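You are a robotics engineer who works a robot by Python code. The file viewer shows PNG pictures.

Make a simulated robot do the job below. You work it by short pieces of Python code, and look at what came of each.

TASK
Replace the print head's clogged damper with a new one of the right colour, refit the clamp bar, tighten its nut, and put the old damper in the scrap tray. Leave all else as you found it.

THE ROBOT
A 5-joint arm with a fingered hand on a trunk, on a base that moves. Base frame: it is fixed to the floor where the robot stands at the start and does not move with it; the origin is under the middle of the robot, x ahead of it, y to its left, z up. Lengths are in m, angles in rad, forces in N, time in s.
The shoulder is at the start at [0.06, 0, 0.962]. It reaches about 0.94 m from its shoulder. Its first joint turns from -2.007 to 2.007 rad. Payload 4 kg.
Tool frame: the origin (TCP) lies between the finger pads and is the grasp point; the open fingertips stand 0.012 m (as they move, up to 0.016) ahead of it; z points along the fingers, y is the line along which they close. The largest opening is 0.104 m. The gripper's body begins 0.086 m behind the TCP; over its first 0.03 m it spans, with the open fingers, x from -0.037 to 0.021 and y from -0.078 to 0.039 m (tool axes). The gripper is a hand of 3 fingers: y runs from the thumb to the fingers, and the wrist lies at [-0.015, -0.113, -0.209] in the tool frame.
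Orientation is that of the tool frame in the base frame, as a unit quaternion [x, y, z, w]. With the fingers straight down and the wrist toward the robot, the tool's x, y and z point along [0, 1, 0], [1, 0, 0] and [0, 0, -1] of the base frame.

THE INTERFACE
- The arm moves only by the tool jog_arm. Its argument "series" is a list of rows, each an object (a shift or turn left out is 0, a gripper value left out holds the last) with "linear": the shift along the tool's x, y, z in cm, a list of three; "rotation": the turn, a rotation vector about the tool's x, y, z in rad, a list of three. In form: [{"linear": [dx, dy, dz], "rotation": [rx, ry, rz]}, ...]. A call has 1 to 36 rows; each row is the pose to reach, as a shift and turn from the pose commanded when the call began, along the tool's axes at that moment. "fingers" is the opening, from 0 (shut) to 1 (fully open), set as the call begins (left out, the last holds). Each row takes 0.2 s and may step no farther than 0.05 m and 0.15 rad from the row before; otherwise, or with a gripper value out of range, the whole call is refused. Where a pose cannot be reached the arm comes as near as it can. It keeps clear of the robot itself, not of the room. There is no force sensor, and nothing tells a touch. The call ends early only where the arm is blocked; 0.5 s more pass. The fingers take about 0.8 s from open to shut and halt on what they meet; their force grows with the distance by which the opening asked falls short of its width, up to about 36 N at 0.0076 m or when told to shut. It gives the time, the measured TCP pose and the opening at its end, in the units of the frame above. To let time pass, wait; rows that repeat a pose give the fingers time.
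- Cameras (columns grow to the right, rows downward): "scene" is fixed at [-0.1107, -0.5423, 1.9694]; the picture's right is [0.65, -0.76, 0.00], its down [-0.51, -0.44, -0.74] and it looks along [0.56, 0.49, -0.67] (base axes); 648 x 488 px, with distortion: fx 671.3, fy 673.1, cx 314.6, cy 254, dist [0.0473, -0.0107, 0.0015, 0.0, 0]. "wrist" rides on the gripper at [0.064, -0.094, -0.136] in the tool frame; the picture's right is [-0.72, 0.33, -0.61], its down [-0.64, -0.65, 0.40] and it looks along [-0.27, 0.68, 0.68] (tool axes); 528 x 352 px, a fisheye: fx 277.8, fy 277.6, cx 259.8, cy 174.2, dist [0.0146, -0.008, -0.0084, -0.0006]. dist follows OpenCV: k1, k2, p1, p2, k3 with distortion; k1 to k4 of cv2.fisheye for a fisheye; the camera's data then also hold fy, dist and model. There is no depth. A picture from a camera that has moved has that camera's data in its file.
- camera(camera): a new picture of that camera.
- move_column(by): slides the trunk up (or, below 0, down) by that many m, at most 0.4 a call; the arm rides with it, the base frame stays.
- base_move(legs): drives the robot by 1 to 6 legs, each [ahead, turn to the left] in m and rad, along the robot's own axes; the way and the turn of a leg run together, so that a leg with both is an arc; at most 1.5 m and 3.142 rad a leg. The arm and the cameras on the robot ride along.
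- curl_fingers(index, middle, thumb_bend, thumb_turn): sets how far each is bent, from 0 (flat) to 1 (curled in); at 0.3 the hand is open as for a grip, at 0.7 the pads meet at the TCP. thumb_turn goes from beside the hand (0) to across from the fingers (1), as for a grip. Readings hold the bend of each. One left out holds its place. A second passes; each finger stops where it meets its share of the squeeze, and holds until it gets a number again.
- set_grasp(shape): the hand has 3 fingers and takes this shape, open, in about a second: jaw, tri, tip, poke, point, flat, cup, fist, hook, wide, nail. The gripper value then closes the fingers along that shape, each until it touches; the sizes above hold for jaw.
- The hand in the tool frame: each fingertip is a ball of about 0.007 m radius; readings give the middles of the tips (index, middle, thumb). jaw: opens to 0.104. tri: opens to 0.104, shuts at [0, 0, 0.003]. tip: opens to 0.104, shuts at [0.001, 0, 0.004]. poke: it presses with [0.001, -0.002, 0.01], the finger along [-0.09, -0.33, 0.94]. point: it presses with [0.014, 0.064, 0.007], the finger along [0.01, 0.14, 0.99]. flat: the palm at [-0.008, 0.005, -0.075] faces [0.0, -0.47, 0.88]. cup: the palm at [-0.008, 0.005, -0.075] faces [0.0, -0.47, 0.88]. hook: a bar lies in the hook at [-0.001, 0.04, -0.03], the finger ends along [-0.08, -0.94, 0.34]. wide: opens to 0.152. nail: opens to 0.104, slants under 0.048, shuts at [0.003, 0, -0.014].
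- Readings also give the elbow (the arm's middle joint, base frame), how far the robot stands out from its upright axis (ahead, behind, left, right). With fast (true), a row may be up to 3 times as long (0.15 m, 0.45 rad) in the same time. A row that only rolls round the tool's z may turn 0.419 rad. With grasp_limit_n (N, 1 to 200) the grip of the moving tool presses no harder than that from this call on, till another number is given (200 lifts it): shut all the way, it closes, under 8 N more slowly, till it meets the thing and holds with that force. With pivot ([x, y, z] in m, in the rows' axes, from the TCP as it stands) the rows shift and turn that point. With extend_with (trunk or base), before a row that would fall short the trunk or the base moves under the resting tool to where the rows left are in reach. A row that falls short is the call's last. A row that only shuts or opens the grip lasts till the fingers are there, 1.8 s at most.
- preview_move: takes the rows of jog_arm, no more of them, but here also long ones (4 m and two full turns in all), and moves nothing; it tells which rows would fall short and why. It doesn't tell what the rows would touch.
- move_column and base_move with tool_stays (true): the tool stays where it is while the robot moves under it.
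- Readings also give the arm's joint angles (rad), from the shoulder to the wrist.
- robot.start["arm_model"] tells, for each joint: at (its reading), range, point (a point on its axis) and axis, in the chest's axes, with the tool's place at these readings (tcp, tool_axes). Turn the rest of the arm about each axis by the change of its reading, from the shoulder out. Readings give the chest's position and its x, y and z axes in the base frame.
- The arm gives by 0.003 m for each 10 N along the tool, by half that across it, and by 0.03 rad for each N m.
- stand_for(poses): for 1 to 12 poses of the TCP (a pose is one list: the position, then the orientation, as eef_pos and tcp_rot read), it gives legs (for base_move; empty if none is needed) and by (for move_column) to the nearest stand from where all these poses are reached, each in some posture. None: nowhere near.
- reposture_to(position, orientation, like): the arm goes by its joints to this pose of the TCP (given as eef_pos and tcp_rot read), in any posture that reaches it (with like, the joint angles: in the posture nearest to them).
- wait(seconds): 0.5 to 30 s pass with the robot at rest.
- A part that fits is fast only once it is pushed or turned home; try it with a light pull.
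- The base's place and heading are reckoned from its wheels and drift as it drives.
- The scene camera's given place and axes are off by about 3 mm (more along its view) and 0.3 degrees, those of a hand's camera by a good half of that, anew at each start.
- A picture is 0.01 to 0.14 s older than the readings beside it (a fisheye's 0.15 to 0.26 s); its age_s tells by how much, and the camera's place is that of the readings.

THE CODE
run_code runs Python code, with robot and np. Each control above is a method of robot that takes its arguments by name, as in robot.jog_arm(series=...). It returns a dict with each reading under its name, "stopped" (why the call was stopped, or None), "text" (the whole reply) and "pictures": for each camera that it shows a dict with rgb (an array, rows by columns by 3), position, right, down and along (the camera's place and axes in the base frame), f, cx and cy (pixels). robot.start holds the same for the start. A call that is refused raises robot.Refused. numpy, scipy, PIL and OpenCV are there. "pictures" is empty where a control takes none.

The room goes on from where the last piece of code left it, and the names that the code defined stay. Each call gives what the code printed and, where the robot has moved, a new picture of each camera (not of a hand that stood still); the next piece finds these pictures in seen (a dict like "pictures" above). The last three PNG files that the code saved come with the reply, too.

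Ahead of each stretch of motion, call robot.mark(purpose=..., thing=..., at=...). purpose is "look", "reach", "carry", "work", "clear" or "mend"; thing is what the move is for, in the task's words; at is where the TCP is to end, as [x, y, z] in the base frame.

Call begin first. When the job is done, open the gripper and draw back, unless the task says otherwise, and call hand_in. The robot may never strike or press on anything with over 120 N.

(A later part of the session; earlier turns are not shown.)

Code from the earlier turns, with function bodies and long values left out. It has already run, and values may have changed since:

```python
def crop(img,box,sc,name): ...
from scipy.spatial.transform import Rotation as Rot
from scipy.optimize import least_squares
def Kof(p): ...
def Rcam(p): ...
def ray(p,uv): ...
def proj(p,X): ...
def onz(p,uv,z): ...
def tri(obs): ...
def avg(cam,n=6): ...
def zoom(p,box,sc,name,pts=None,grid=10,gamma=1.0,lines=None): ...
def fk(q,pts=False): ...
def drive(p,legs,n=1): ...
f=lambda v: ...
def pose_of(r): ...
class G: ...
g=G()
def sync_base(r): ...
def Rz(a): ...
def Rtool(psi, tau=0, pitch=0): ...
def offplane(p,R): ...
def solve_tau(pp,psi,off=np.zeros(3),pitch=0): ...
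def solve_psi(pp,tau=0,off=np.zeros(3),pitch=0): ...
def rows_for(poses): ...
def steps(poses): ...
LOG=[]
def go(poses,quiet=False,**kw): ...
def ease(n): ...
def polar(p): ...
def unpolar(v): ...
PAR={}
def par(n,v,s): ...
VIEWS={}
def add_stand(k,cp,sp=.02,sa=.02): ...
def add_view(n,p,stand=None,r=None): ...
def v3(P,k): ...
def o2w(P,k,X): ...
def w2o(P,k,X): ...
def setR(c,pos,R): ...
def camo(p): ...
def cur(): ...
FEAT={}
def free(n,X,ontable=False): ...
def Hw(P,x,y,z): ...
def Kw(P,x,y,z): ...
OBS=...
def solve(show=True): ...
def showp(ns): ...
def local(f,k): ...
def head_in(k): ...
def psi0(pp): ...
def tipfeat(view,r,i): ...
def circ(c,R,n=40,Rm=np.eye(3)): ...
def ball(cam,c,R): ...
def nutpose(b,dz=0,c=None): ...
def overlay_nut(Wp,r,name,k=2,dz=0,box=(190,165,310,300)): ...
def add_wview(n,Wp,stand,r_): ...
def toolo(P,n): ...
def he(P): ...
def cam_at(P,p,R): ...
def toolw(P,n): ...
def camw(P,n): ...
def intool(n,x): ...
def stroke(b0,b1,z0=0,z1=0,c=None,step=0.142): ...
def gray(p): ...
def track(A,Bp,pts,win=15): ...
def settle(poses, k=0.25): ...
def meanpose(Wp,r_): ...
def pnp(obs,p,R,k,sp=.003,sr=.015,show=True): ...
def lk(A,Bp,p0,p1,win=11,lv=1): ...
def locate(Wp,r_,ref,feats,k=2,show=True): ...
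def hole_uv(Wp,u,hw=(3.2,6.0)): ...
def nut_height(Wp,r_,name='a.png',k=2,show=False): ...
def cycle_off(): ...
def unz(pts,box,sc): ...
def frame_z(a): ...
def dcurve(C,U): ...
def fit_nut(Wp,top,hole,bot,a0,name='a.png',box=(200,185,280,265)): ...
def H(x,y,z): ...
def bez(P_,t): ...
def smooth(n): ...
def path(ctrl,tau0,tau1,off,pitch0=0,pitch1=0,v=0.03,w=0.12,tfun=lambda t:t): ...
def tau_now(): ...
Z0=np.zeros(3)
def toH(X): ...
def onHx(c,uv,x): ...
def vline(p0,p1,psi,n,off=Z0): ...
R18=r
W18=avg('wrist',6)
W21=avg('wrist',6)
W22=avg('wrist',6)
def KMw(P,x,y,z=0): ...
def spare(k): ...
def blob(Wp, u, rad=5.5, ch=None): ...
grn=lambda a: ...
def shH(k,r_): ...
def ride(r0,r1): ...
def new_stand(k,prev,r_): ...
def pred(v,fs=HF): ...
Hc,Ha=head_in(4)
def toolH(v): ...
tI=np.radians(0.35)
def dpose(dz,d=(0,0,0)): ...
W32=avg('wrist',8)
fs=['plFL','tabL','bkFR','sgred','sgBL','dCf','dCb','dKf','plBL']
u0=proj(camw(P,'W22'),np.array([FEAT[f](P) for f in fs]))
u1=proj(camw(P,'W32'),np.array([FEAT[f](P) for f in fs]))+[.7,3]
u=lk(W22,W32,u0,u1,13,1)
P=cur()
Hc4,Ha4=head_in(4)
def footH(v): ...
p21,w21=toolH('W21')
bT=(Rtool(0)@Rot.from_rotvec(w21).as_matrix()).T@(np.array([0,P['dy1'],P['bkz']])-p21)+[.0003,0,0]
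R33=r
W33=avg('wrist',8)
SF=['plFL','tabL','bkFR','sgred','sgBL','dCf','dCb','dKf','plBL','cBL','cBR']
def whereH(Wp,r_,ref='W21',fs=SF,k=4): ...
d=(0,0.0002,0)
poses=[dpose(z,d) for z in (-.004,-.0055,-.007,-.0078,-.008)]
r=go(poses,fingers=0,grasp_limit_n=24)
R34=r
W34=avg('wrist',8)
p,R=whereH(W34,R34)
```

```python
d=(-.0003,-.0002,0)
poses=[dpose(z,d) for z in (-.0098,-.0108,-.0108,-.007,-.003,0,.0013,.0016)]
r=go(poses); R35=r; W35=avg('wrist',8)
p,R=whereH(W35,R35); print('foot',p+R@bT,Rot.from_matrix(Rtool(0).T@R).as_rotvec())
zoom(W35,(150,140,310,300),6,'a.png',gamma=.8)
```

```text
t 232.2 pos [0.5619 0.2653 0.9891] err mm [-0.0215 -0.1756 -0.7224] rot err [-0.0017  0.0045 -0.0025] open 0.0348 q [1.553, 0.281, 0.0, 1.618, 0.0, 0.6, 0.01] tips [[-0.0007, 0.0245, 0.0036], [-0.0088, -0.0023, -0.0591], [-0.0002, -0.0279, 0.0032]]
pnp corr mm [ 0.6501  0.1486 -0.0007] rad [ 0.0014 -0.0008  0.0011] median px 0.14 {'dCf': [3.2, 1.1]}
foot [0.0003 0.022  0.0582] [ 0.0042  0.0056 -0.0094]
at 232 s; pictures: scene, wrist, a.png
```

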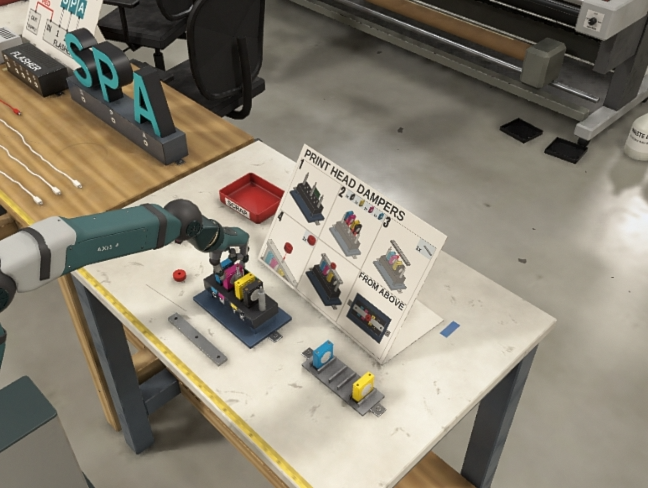

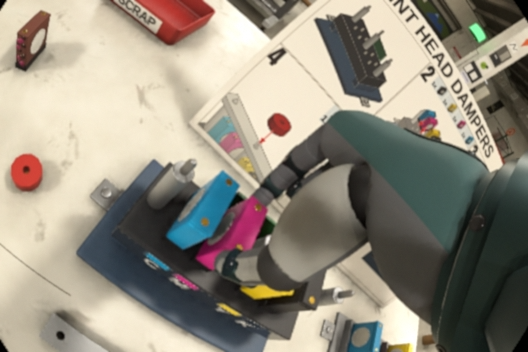

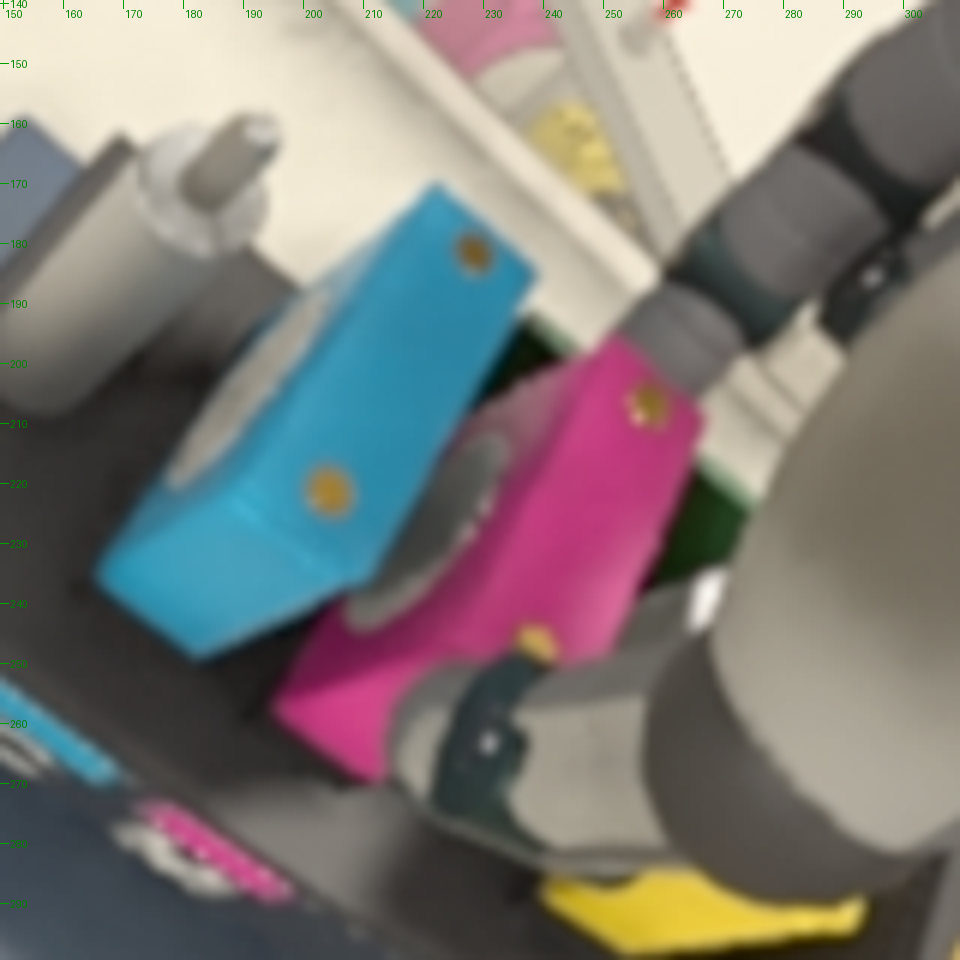

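```python
Hc,Ha=head_in(4); ZT=Hc[2]
dark=lambda a:255-a[...,1]
P=cur(); add_wview('W18',W18,2,R18)
c=camw(P,'W18'); hl=blob(W18,(156.8,149.2),8,dark); hr=blob(W18,(316,282.3),6,dark); print(hl,hr)
def wH(X): P=cur(); return (np.array(X)-Hw(P,0,0,0))@Rz(P['Ha'])
A=wH(onz(c,hl,P['zt']+P['bart'])); Bq=wH(onz(c,hr,P['zt']+P['bart'])); print(A,Bq,np.linalg.norm(A-Bq))
barc=(A+Bq)/2; bara=np.arctan2(*(A-Bq)[[1,0]])-np.pi/2; print(barc,bara)
robot.mark(purpose='clear',thing='new magenta damper',at=(g.C[0]+[0,0,.04]).tolist())
r=go([dpose(0,d)],fingers=0.56); R36=r; W36=avg('wrist',6)
BG2=H(barc[0],barc[1],0.0100); tB2=solve_tau(BG2,Ha+bara)[2]; print(np.degrees(tB2))
robot.mark(purpose='reach',thing='clamp bar',at=BG2.tolist())
p0=g.C[0]
poses=path([p0,p0+[0,0,.085],H(-.10,.005,.20),BG2+[0,0,.11],BG2+[0,0,.030]],tI,tB2,Z0,v=0.032)
print(len(poses),steps(poses)); print(np.array([toH(p) for p,R in poses]))
zoom(W36,(150,140,310,300),6,'a.png',gamma=.8)
```

```text
Traceback (most recent call last):
  File "code18", line 16, in camw
    return cam_at(P,*toolw(P,n))
                     ~~~~~^^^^^
  File "code18", line 12, in toolw
    def toolw(P,n): p,R=toolo(P,n);k=VIEWS[n]['stand']; return o2w(P,k,p),Rz(P['st%da'%k])@R
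                        ~~~~~^^^^^
  File "code18", line 9, in toolo
    def toolo(P,n): V=VIEWS[n]; return V['tp']+v3(P,n+'p'),Rot.from_rotvec(v3(P,n+'r')).as_matrix()@V['tR']
                                               ~~^^^^^^^^^
  File "code11", line 14, in v3
    def v3(P,k): return np.array([P[k+'0'],P[k+'1'],P[k+'2']])
                                  ~^^^^^^^
KeyError: 'W18p0'
at 232 s; pictures: none, as the robot has not moved
```

```python
P=cur()
c=camw(P,'W18'); hl=blob(W18,(156.8,149.2),8,dark); hr=blob(W18,(316,282.3),6,dark); print(hl,hr)
def wH(X): P=cur(); return (np.array(X)-Hw(P,0,0,0))@Rz(P['Ha'])
A=wH(onz(c,hl,P['zt']+P['bart'])); Bq=wH(onz(c,hr,P['zt']+P['bart'])); print(A,Bq,np.linalg.norm(A-Bq))
barc=(A+Bq)/2; bara=np.arctan2(*(A-Bq)[[1,0]])-np.pi/2; print(barc,bara)
robot.mark(purpose='clear',thing='new magenta damper',at=(g.C[0]+[0,0,.04]).tolist())
r=go([dpose(0,d)],fingers=0.56); R36=r; W36=avg('wrist',6)
BG2=H(barc[0],barc[1],0.0100); tB2=solve_tau(BG2,Ha+bara)[2]; print(np.degrees(tB2))
p0=g.C[0]
poses=path([p0,p0+[0,0,.085],H(-.10,.005,.20),BG2+[0,0,.11],BG2+[0,0,.030]],tI,tB2,Z0,v=0.032)
print(len(poses),steps(poses)); print(np.array([toH(p) for p,R in poses]))
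zoom(W36,(150,140,310,300),6,'a.png',gamma=.8)
```

```text
[156.8969 149.4995] [315.7898 280.4342]
[-0.1248  0.0729  0.009 ] [-0.125  -0.0731  0.009 ] 0.14605042774254212
[-0.1249 -0.0001  0.009 ] -0.0018289644796321003
t 233.0 pos [0.561  0.2633 0.9901] err mm [-0.9217 -2.1753  1.8776] rot err [-0.0003  0.0031 -0.0025] open 0.0543 q [1.555, 0.279, 0.0, 1.616, 0.0, 0.602, 0.01] tips [[-0.0002, 0.0361, 0.0046], [-0.0082, -0.0021, -0.0563], [0.0006, -0.037, 0.0026]]
-0.7141611836673717
11 (np.float64(0.029352515063930558), 0.00510386133698048)
[[-0.0001  0.0198  0.1194]
 [-0.008   0.0186  0.143 ]
 [-0.0285  0.0155  0.1632]
 [-0.0566  0.0112  0.1684]
 [-0.0832  0.007   0.1575]
 [-0.1028  0.0038  0.136 ]
 [-0.1152  0.0017  0.1095]
 [-0.122   0.0005  0.081 ]
 [-0.1244  0.      0.0576]
 [-0.1249 -0.0001  0.0444]
 [-0.1249 -0.0001  0.04  ]]
at 233 s; pictures: scene, wrist, a.png
```

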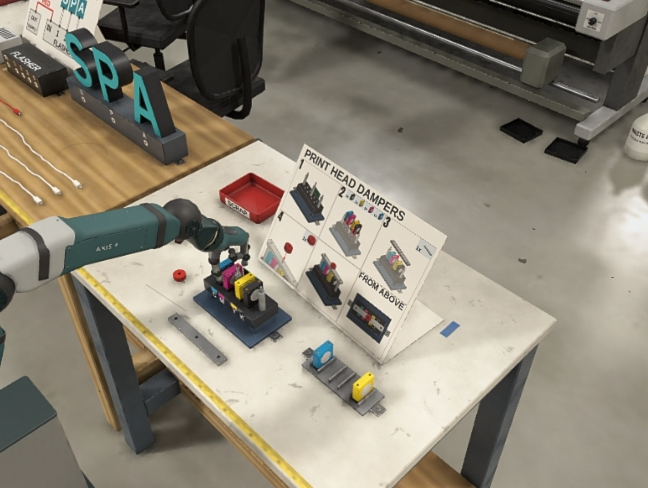

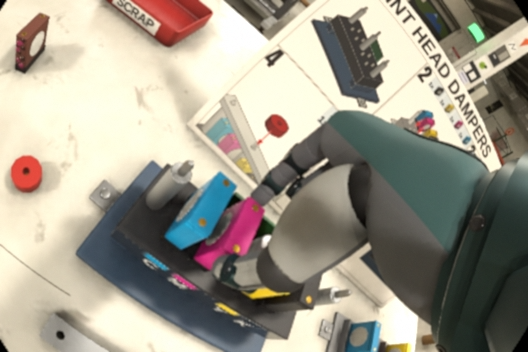

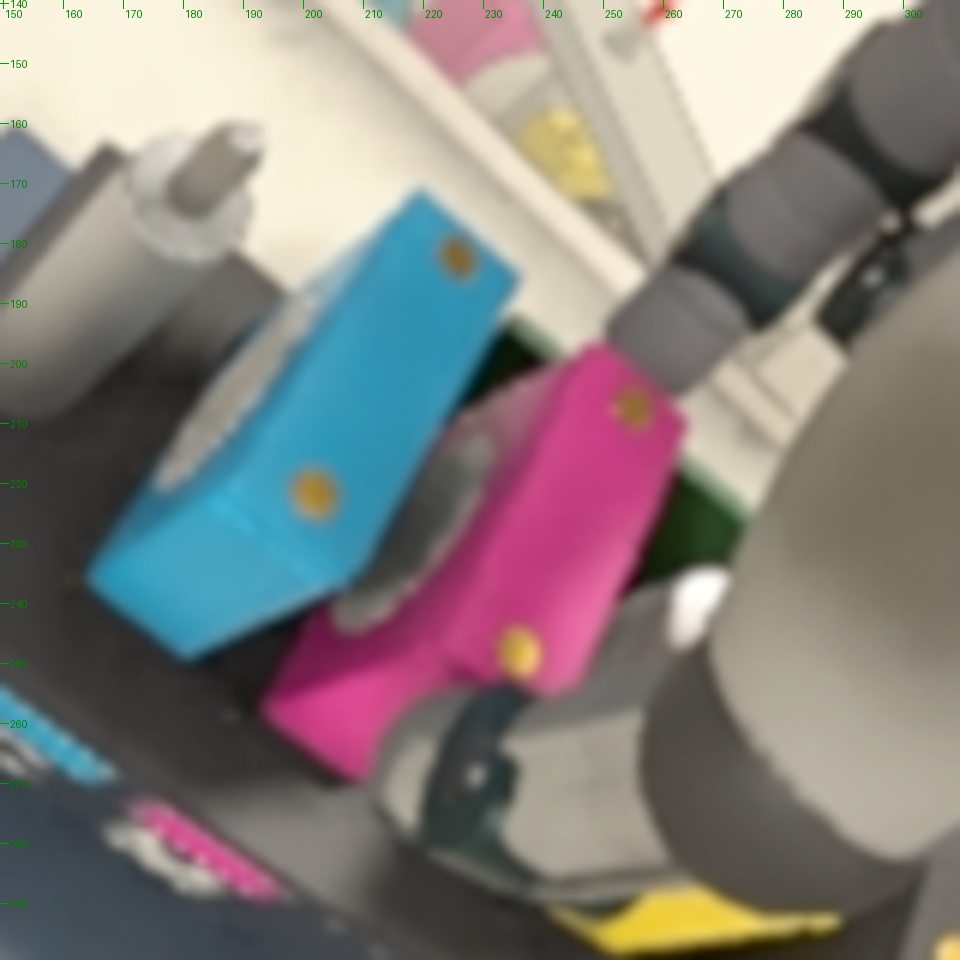

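```python
robot.mark(purpose='reach',thing='clamp bar',at=BG2.tolist())
r=go(poses,fingers=0.50); R37=r; W37=avg('wrist',8); S37=avg('scene',8)
add_wview('W37',W37,4,R37); P=cur(); c=camw(P,'W37')
Xb=[Hw(P,*(barc+Rz(bara)@[0,y,0])) for y in (P['hy'],0,-P['hy'])]; uv=proj(c,np.array(Xb)); print(uv)
zoom(W37,(100,110,340,330),4.3,'a.png',pts=uv,grid=20); zoom(S37,(205,245,270,315),14,'b.png',gamma=.7)
pred('W37')
zoom(W37,(150,10,400,150),4,'c.png',grid=20,gamma=.8)
```

```text
t 235.6 pos [0.4364 0.256  0.9242] err mm [ 1.5344 -0.188   2.2403] rot err [ 0.0012  0.0022 -0.0053] open 0.0505 q [1.59, 0.0, 0.0, 2.164, 0.0, 0.332, -0.017] tips [[0.0002, 0.0328, 0.0041], [-0.0079, -0.0034, -0.0473], [-0.0002, -0.0343, 0.0034]]
[[138.6626 173.3918]
 [219.8539 238.8601]
 [288.3692 287.7487]]
{'plFL': [161.7, 102.9], 'plBL': [222.9, 53.7], 'plFR': [320.2, 242.1], 'bkFL': [221.4, 62.5], 'bkBL': [252.4, 38.5], 'bkFR': [356.7, 197.6], 'tabL': [186.6, 67.0], 'dCf': [306.8, 46.9], 'dCb': [314.0, 36.0], 'dYf': [363.9, 111.2], 'dKf': [381.8, 133.8], 'cBL': [308.6, 28.5], 'cBR': [320.8, 41.3], 'pinL': [298.5, 5.9], 'sgBL': [244.4, 39.1], 'sgred': [321.4, 43.1], 'spF': [293.8, 97.8], 'spB': [299.3, 87.0], 'pcbL': [313.7, 55.3]}
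at 236 s; pictures: scene, wrist, a.png, b.png, c.png
```

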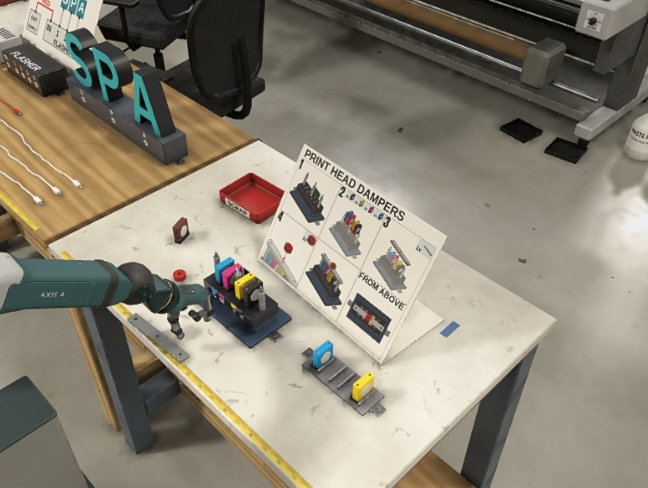

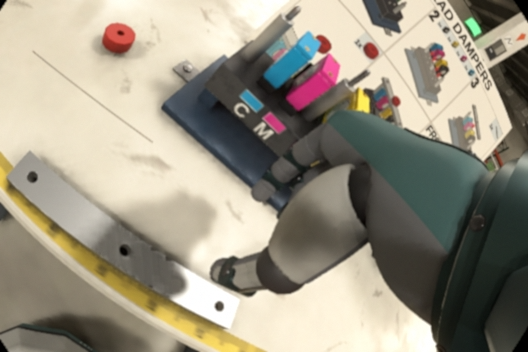

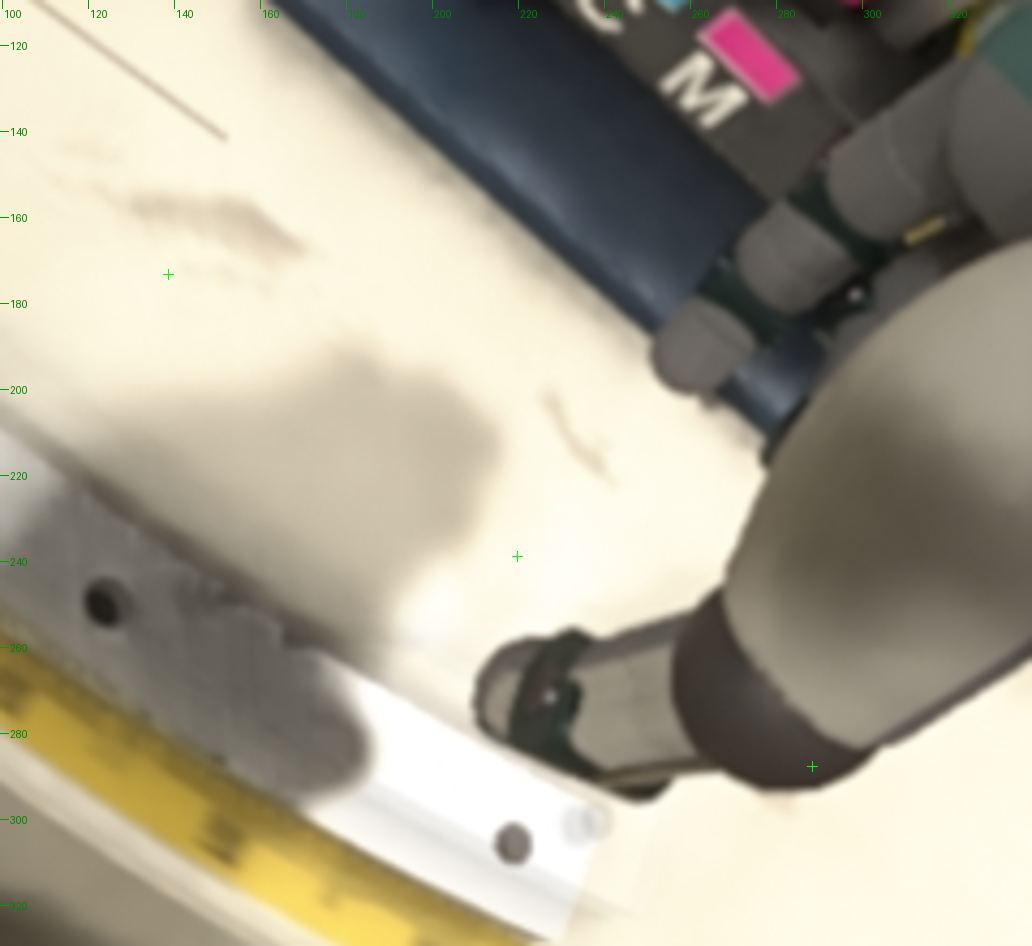

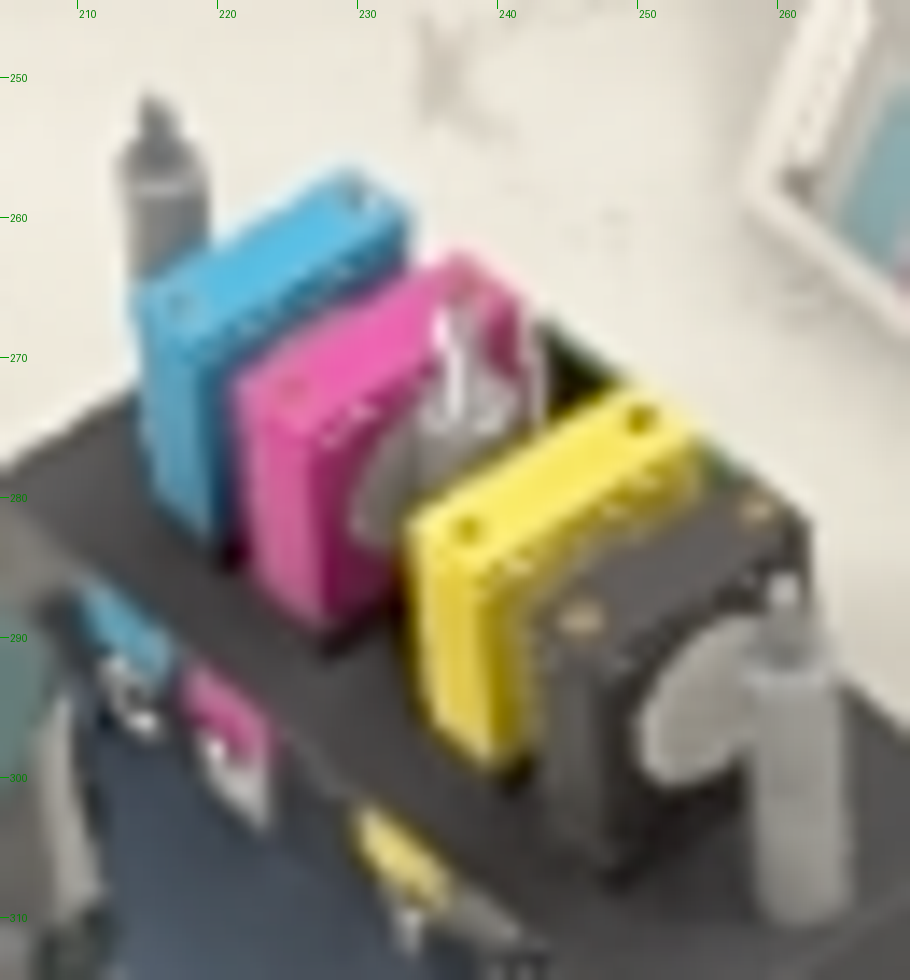

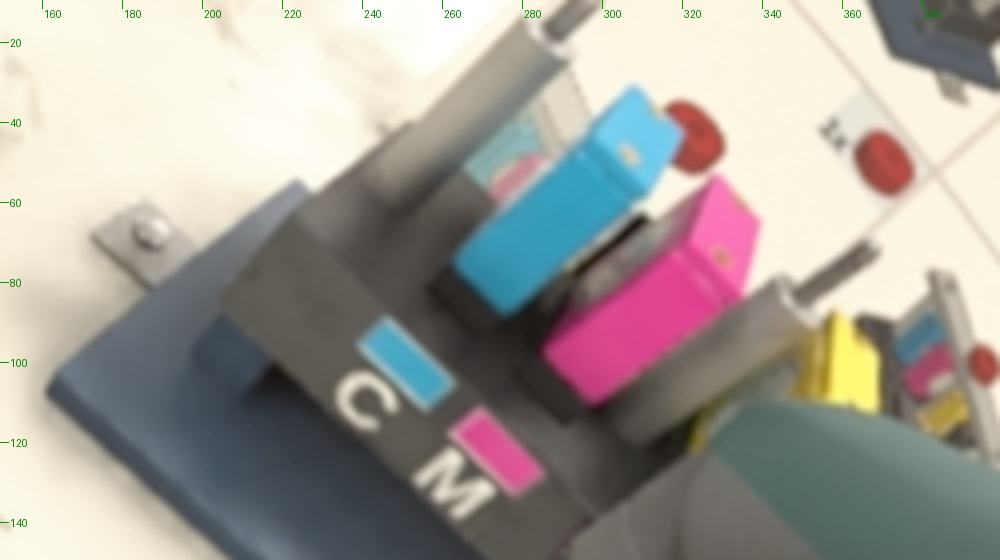

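```python
OBS['W37']=dict(plFL=(161.7,104),plBL=(223.3,54.3),tabL=(187,67.5),dCf=(306.7,48),cBL=(308,29.8),cBR=(320.7,42),scr2=(152.5,141.8),dMf=(329.5,73.8),stud=(367.3,71.3))
PAR['W37p2'][2]=.0015
solve(); Hc,Ha=head_in(4); ZT=Hc[2]; P=cur(); c=camw(P,'W37')
hs=[blob(W37,u,8,dark) for u in ((33,177),(123.8,249.5),(218.8,305.8))]; print(hs)
Xs=np.array([wH(onz(c,u,P['zt']+P['bart'])) for u in hs]); print(Xs,np.linalg.norm(Xs[0]-Xs[2]))
cs=camw(P,'S'); zoom(S37,(115,295,215,375),10,'a.png')
zoom(W37,(0,140,260,352),4,'b.png',grid=20)
print('table edge',[wH(onz(c,u,P['zt'])) for u in ((2,197),(100,290),(175,340))])
print('nut',wH(onz(c,(119.5,33),P['zt']+.0165)))
print(R37['text'])
```

```text
S rms 0.28 {'bkBR': [0.3, -1.1]}
W0 rms 0.35 {}
W2 rms 0.41 {'plFR': [-0.1, 1.2], 'scr2': [1.1, 0.5], 'sgred': [0.9, 0.7]}
W3 rms 0.36 {'ti3': [0.6, -1.1]}
W4 rms 0.29 {}
W5 rms 0.26 {}
W6 rms 0.32 {}
W7 rms 0.41 {'tabL': [-1.1, 0.5], 'barFLb': [1.0, -0.3]}
W13 rms 0.34 {'dKf': [-0.2, -1.3]}
W15 rms 0.37 {}
W16 rms 0.27 {}
W19 rms 0.40 {'stud': [-1.5, 0.4], 'mFL': [0.3, -1.1]}
W25 rms 0.17 {}
W26 rms 0.26 {}
W27 rms 0.14 {}
W31 rms 0.27 {}
W21 rms 0.32 {'mBR': [1.1, -0.1]}
W22 rms 0.25 {}
W32 rms 0.18 {}
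W37 rms 0.28 {}
[array([ 32.1541, 176.7898]), array([124.0003, 250.1548]), array([218.8358, 306.0029])]
[[-0.1767  0.1248  0.009 ]
 [-0.1729  0.052   0.009 ]
 [-0.1684 -0.0212  0.009 ]] 0.1462349726780354
table edge [array([-0.1987,  0.134 ,  0.    ]), array([-0.2011,  0.0503,  0.    ]), array([-0.2029, -0.0071,  0.    ])]
nut [-0.0411  0.1744  0.0165]
time_s: 235.6
eef_pos: [0.4364, 0.256, 0.9242]
tcp_rot: [0.739, 0.674, -0.005, 0.003]
opening: 0.0505
shape: tip
bend: [0.5, 0.93, 0.51, 1.0]
fingertips: [[0.0002, 0.0328, 0.0041], [-0.0079, -0.0034, -0.0473], [-0.0002, -0.0343, 0.0034]]
joint angles: [1.59, 0.0, 0.0, 2.164, 0.0, 0.332, -0.017]
elbow: [0.0119, 0.2861, 1.3012]
joints allow a turn about the tool's z of: [0.0, 0.0]
trunk travel left (down, up): [-0.475, 0.515]
robot x, y, heading: [-0.0332, 0.231, 1.488]
stands out: [0.286, 0.286, 0.326, 0.52]
chest position: [-0.0337, 0.2298, 0.9616]
chest axes: [[0.0852, 0.9964, 0.0], [-0.9964, 0.0852, 0.0001], [0.0001, 0.0, 1.0]]
at 236 s; pictures: a.png, b.png
```

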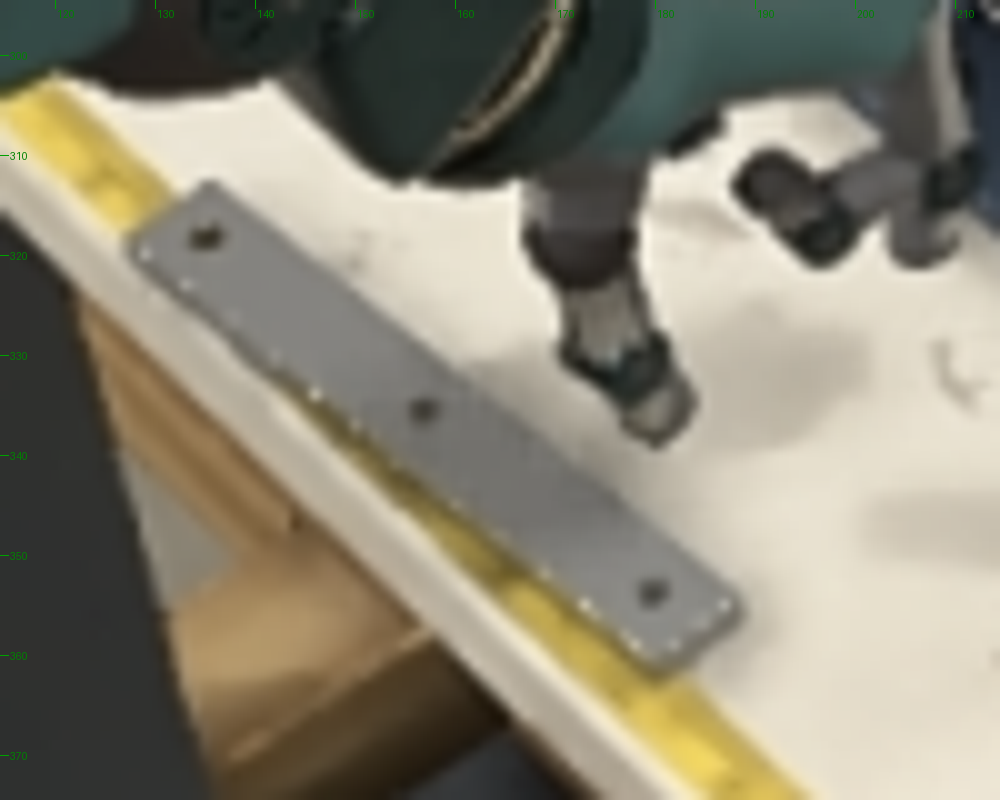

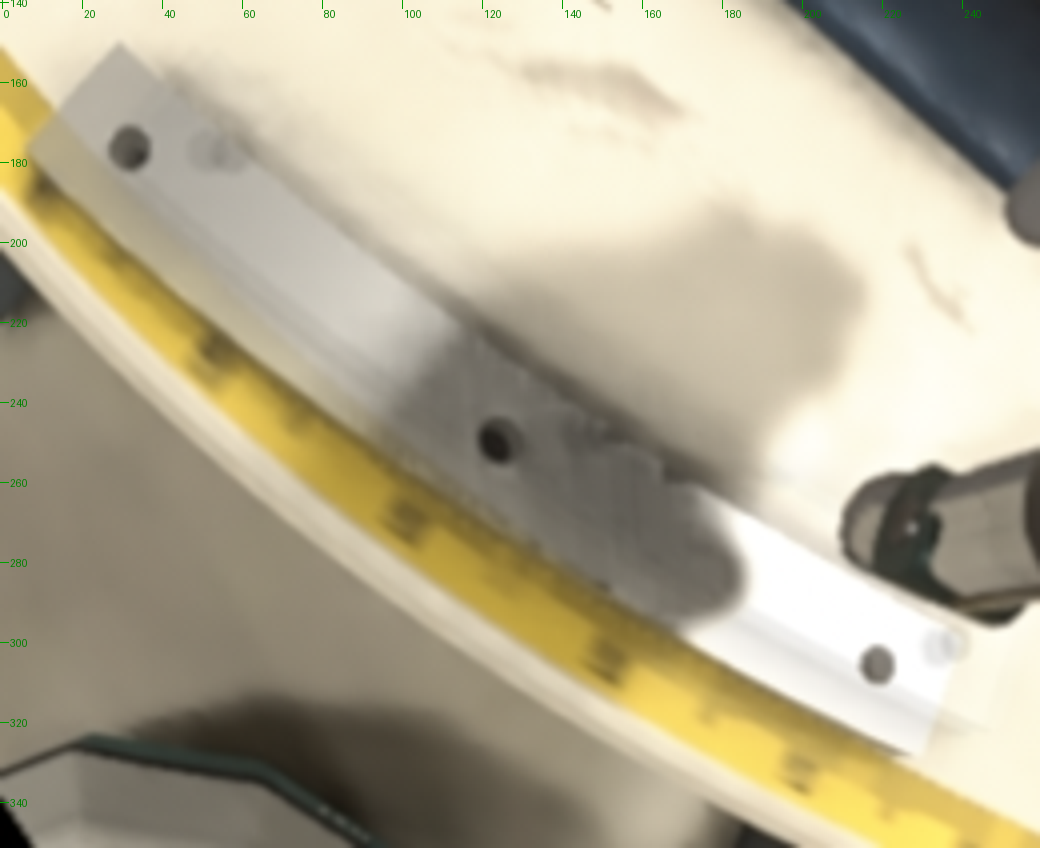

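```python
W37b=avg('wrist',6); W37c=avg('wrist',6)
def bar_from(Wp,c,us):
    hs=[blob(Wp,u,8,dark) for u in us]; P=cur(); Xs=np.array([wH(onz(c,u,P['zt']+P['bart'])) for u in hs]); dd=Xs[0]-Xs[-1]
    print(np.round(hs,1).tolist(),'len %.4f'%np.linalg.norm(dd)); return (Xs[0]+Xs[-1])/2,np.arctan2(dd[1],dd[0])-np.pi/2
for Wp in (W37b,W37c): barc,bara=bar_from(Wp,c,hs); print(barc,np.degrees(bara))
BG2=H(barc[0],barc[1],0.0100); tB2=solve_tau(BG2,Ha+bara)[2]; print('tilt',np.degrees(tB2),'at head',np.degrees(solve_tau(H(0,0,.12),Ha)[2]))
p0=g.C[0]
poses=path([p0,BG2+[0,0,.036],BG2+[0,0,.020]],tau_now()[0],tB2,Z0,v=0.024)
low=vline(poses[-1][0],BG2,Ha+bara,3)
pv=robot.preview_move(series=rows_for(poses+low)); print(pv['text'])
if 'every row is in reach' in pv['text']:
    robot.mark(purpose='reach',thing='clamp bar (it slid toward the table edge)',at=BG2.tolist())
    r=go(poses,fingers=0.42); R38=r; W38=avg('wrist',8)
    add_wview('W38',W38,4,R38); P=cur(); c=camw(P,'W38')
    uv=proj(c,np.array([Hw(P,*(barc+Rz(bara)@[0,y,0])) for y in (P['hy'],0,-P['hy'])])); print(uv)
    zoom(W38,(100,110,340,330),4.3,'a.png',pts=uv,grid=20)
```

```text
[[32.0, 176.7], [123.9, 250.2], [218.9, 305.8]] len 0.1463
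[-0.1725  0.0518  0.009 ] 3.3073016896510197
[[32.1, 176.7], [123.9, 250.2], [218.9, 305.8]] len 0.1463
[-0.1725  0.0518  0.009 ] 3.307100598572815
tilt 1.6770986748250427 at head -0.6599319178421759
every row is in reach
fingertips at the last pose, as now bent (base frame): [[0.425, 0.31, 0.89], [0.387, 0.302, 0.941], [0.358, 0.312, 0.891]]
t 237.4 pos [0.3894 0.3102 0.9153] err mm [-2.4453 -1.3822  3.2275] rot err [ 0.0019  0.006  -0.0015] open 0.0446 q [1.477, -0.117, 0.0, 2.32, 0.0, 0.297, 0.049] tips [[0.0, 0.0293, 0.0046], [-0.0086, -0.0038, -0.0472], [-0.0005, -0.0289, 0.0031]]
[[144.2131 167.2643]
 [228.4048 233.3022]
 [299.8863 283.4652]]
at 237 s; pictures: scene, wrist, a.png
```

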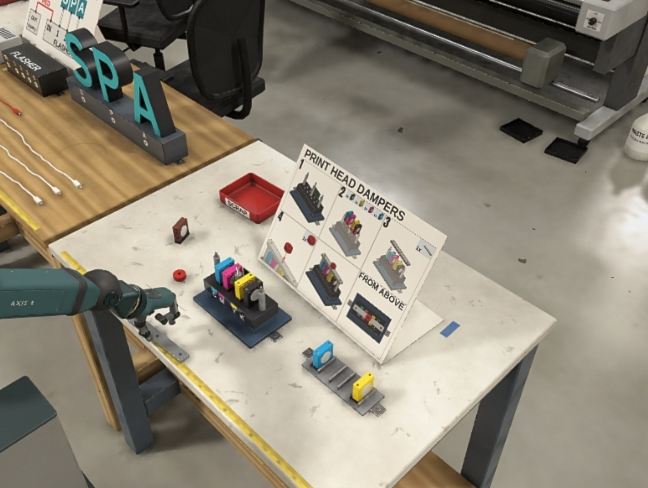

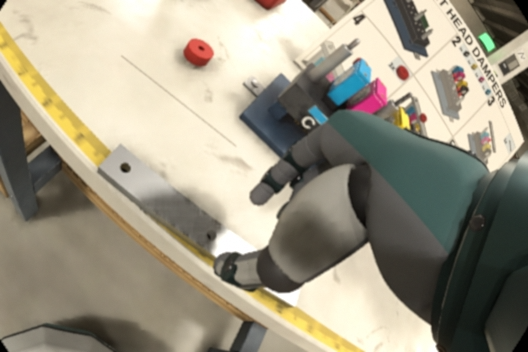

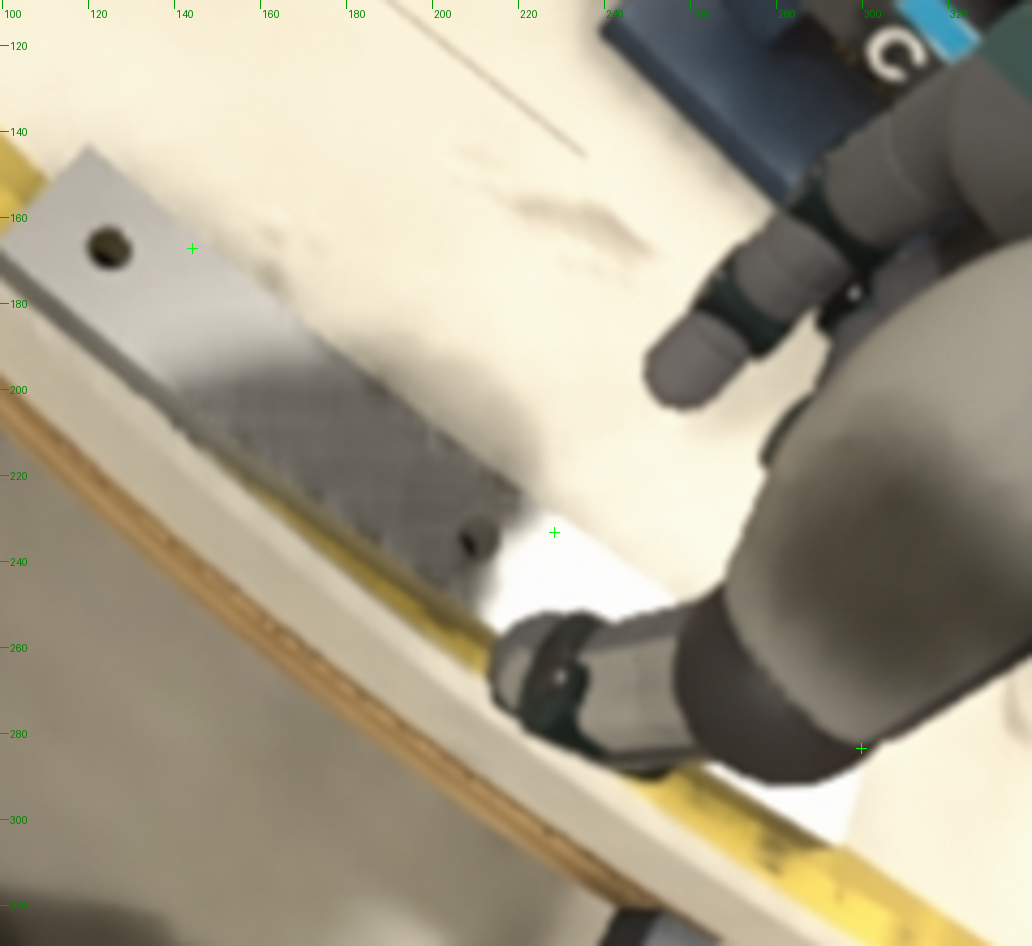

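```python
S38=avg('scene',8); W38b=avg('wrist',6)
P=cur(); cs=camw(P,'S')
for Sp in (S37,S38):
    u=blob(Sp,(179.8,353.8),3,dark); print(u,wH(onz(cs,u,P['zt']+P['bart'])))
print([wH(onz(cs,blob(S37,u,3,dark),P['zt']+P['bart'])) for u in ((135,318.2),(157,335.4))])
pred('W38',['plFL','plBL','tabL','scr1','scr2','dCf','cBL','pinL'])
zoom(W38b,(110,20,380,160),4,'a.png',grid=20); zoom(S38,(115,295,215,375),9,'b.png'); zoom(W38b,(80,130,320,330),4.3,'c.png',grid=20)
```

```text
[179.8377 353.7936] [-0.1754 -0.0154  0.009 ]
[179.8375 353.7906] [-0.1754 -0.0154  0.009 ]
[array([-0.186,  0.132,  0.009]), array([-0.1808,  0.0582,  0.009 ])]
{'plFL': [242.6, 113.4], 'plBL': [281.1, 72.3], 'tabL': [255.5, 83.1], 'scr1': [122.5, 55.6], 'scr2': [237.9, 145.1], 'dCf': [366.1, 72.9], 'cBL': [362.8, 56.2], 'pinL': [358.8, 38.5]}
at 237 s; pictures: a.png, b.png, c.png
```

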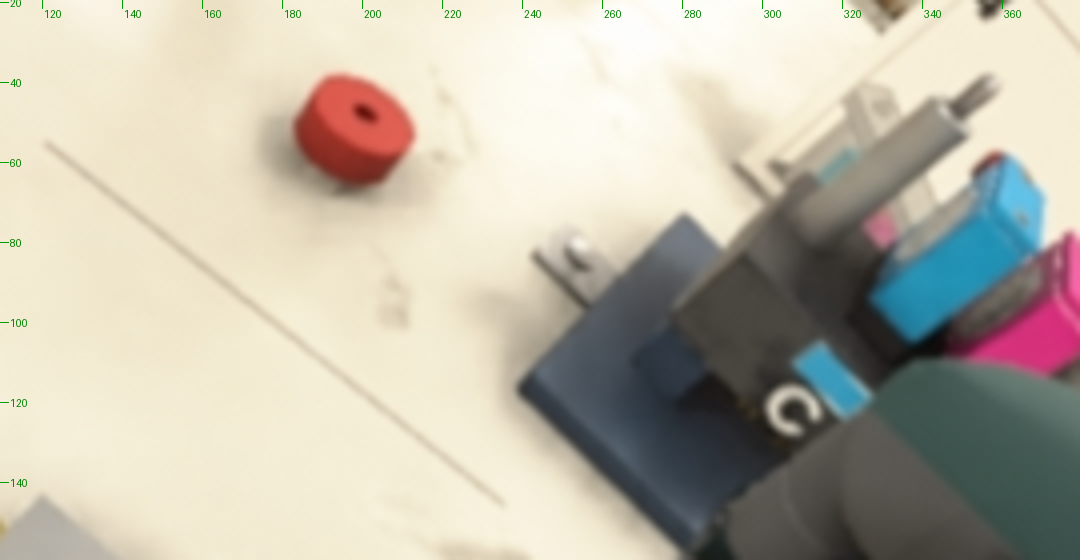

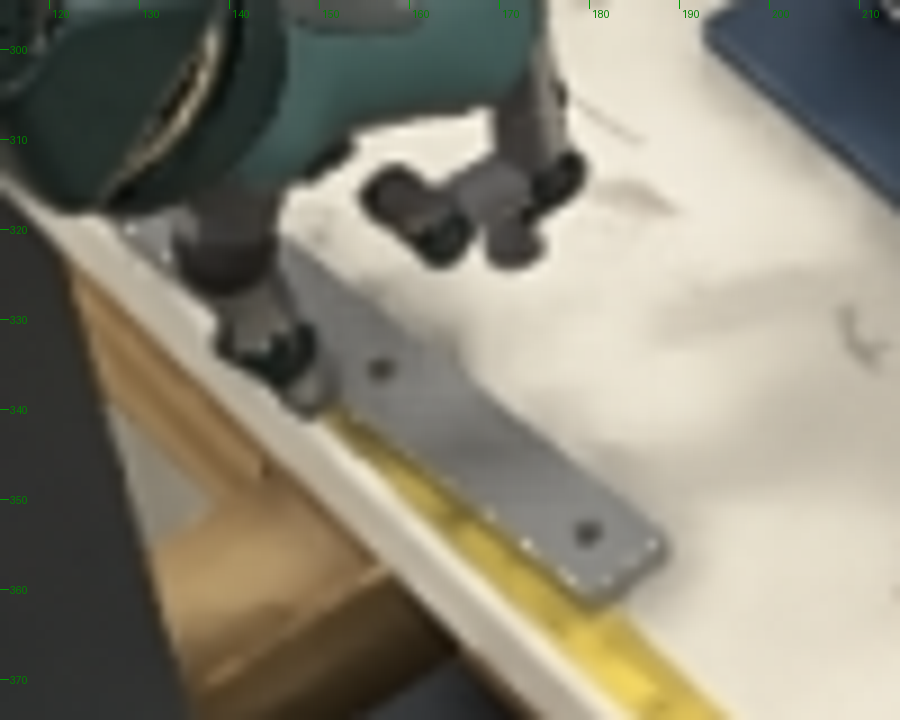

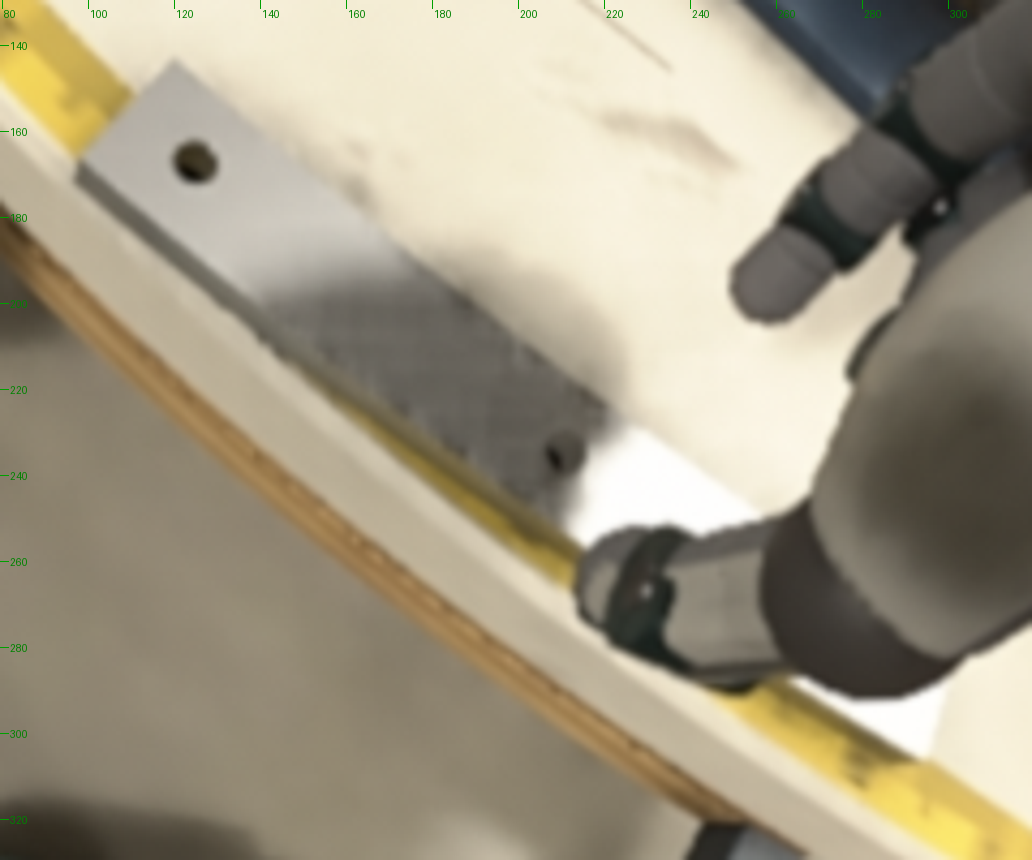

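```python
VIEWS['W38']['p']=W38b
OBS['W38']=dict(plFL=(240.5,113.3),plBL=(280.5,72.3),tabL=(253.8,82.8),scr1=(120.7,55),scr2=(235.6,145.5),dCf=(365,73.3),cBL=(361.3,57))
for i in range(3): PAR['W38p%d'%i][2]=.0012
solve(False); Hc,Ha=head_in(4); ZT=Hc[2]; P=cur(); c=camw(P,'W38')
pts={'hL':(124.9,167),'hC':(210.8,235),'BL':(120.1,143),'FL':(97.3,166),'FR':(295.6,306.3)}
loc={'hL':(0,P['hy']),'hC':(0,0),'BL':(P['barx'],P['bary']),'FL':(-P['barx'],P['bary']),'FR':(-P['barx'],-P['bary'])}
f=lambda v:np.concatenate([proj(c,Hw(P,*(np.array([v[0],v[1],P['bart']])+Rz(v[2])@[*loc[k],0])))-pts[k] for k in pts])
s=least_squares(f,[-.18,.058,.07]); print(s.x,np.degrees(s.x[2]),np.round(s.fun,1))
barc=s.x[:2]; bara=s.x[2]
pw,ww=toolH('W38'); bias=pw-toH(g.C[0]); print('tool-cmd',bias,ww,Rot.from_matrix(Rtool(Ha).T@g.C[1]).as_rotvec())
print('tilt',np.degrees(solve_tau(H(*barc,.01),Ha+bara)[2]))
print([ (np.round(1000*(np.array(l[1]['eef_pos'])-l[0][0]),1)).tolist() for l in LOG[-8:]])
```

```text
[-0.1806  0.0603  0.0687] 3.9341947625825986 [-0.6 -0.   0.9 -0.3 -0.3 -0.1  0.1 -0.3  0.3  0.5]
tool-cmd [-0.0005 -0.0014  0.0035] [ 0.0051  0.0294 -0.0571] [ 0.0009  0.0293 -0.0589]
tilt 2.1967220605271294
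[[0.8, -1.1, 1.8], [-1.1, -2.0, 1.2], [-0.4, -1.7, 6.2], [0.0, -0.1, 7.1], [-0.0, -0.2, -0.7], [-0.9, -2.2, 1.9], [1.5, -0.2, 2.2], [-2.4, -1.4, 3.2]]
at 237 s; pictures: none, as the robot has not moved
```

```python
BIAS=np.array([-.0004,-.0008,.002])
BG2=H(*(np.r_[barc,0.0106]-BIAS)); ps=Ha+bara
p0=g.C[0]; ctrl=[p0,BG2+[0,0,.022],BG2+[0,0,.014],BG2]
poses=[solve_tau(bez(ctrl,t),ps)[:2] for t in (.2,.45,.7,.88,.97,1)]; print(steps(poses))
robot.mark(purpose='reach',thing='clamp bar',at=BG2.tolist())
r=go(poses,fingers=0.38); R39=r; W39=avg('wrist',6)
zoom(W39,(100,110,340,330),4.3,'a.png',grid=20,pts=[OBS['W15'][k] for k in ('hL','barBL','barFL','hR','barFR','barBR')])
```

```text
(np.float64(0.006567481424266708), 0.009922368673457981)
t 239.1 pos [0.3841 0.3216 0.8939] err mm [-0.7457 -0.1828  3.4032] rot err [ 0.     -0.0025 -0.0002] open 0.0396 q [1.452, -0.093, 0.0, 2.372, 0.0, 0.213, 0.063] tips [[-0.0003, 0.0269, 0.0041], [-0.0086, -0.0038, -0.0472], [-0.0001, -0.0269, 0.0029]]
at 239 s; pictures: scene, wrist, a.png
```

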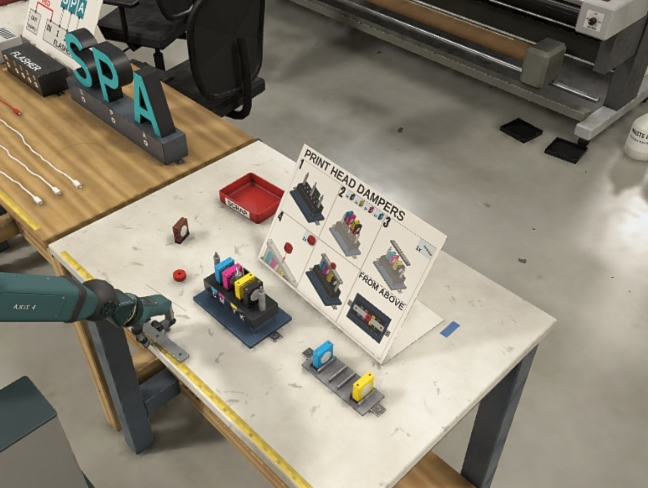

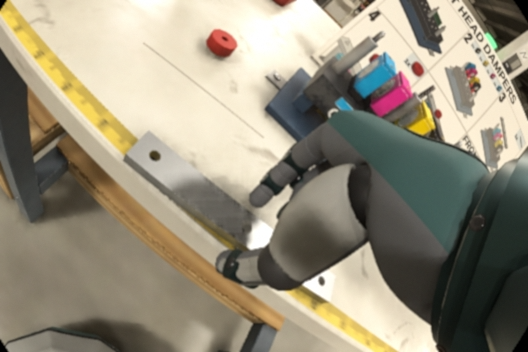

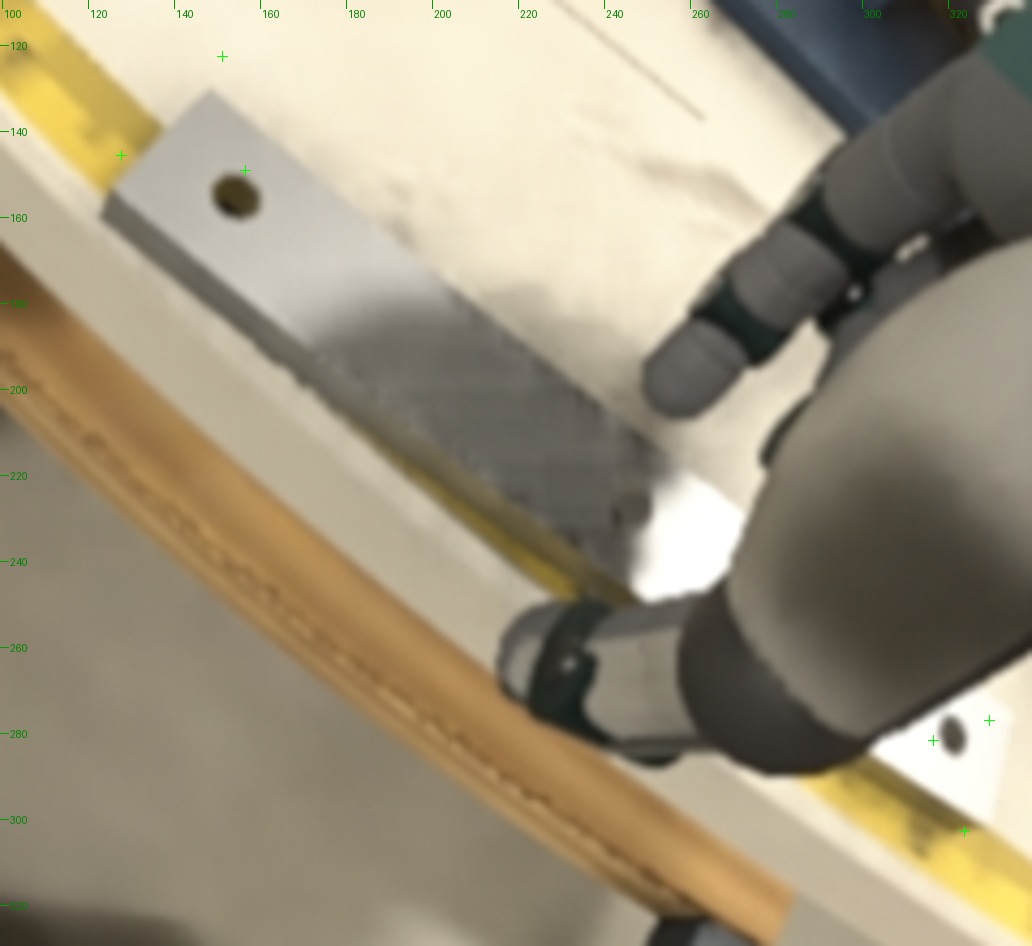

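```python
r=go([g.C],fingers=0,grasp_limit_n=12); R40=r; W40=avg('wrist',4)
zoom(W40,(100,110,340,330),4,'b.png',grid=20,pts=[OBS['W15'][k] for k in ('hL','barBL','barFL','hR','barFR','barBR')])
if 0.016<r['opening']<0.027:
    robot.mark(purpose='carry',thing='clamp bar: back onto its pins',at=H(0,0,.12).tolist())
    poses=[solve_tau(BG2+Rz(Ha)@[dx,0,dz],ps)[:2] for dx,dz in ((0,.003),(.001,.009),(.004,.016),(.007,.020),(.008,.021))]
    r=go(poses); R41=r; W41=avg('wrist',6)
    zoom(W41,(100,110,340,330),4.3,'a.png',grid=20)
```

```text
t 240.8 pos [0.384  0.3217 0.8939] err mm [-0.8457 -0.0828  3.4032] rot err [ 0.     -0.0025 -0.0002] open 0.0217 q [1.452, -0.093, 0.0, 2.372, 0.0, 0.215, 0.063] tips [[0.0001, 0.0185, 0.0044], [-0.0085, -0.0021, -0.0518], [-0.0002, -0.0164, 0.0013]]
t 242.3 pos [0.3925 0.3198 0.9139] err mm [-0.3165 -1.2993  2.4032] rot err [-0.0013 -0.0024 -0.003 ] open 0.0142 q [1.456, -0.108, 0.0, 2.318, 0.0, 0.286, 0.061] tips [[0.0014, 0.0123, 0.0031], [-0.0083, -0.0022, -0.0593], [-0.0007, -0.0127, 0.003]]
at 242 s; pictures: scene, wrist, b.png, a.png
```

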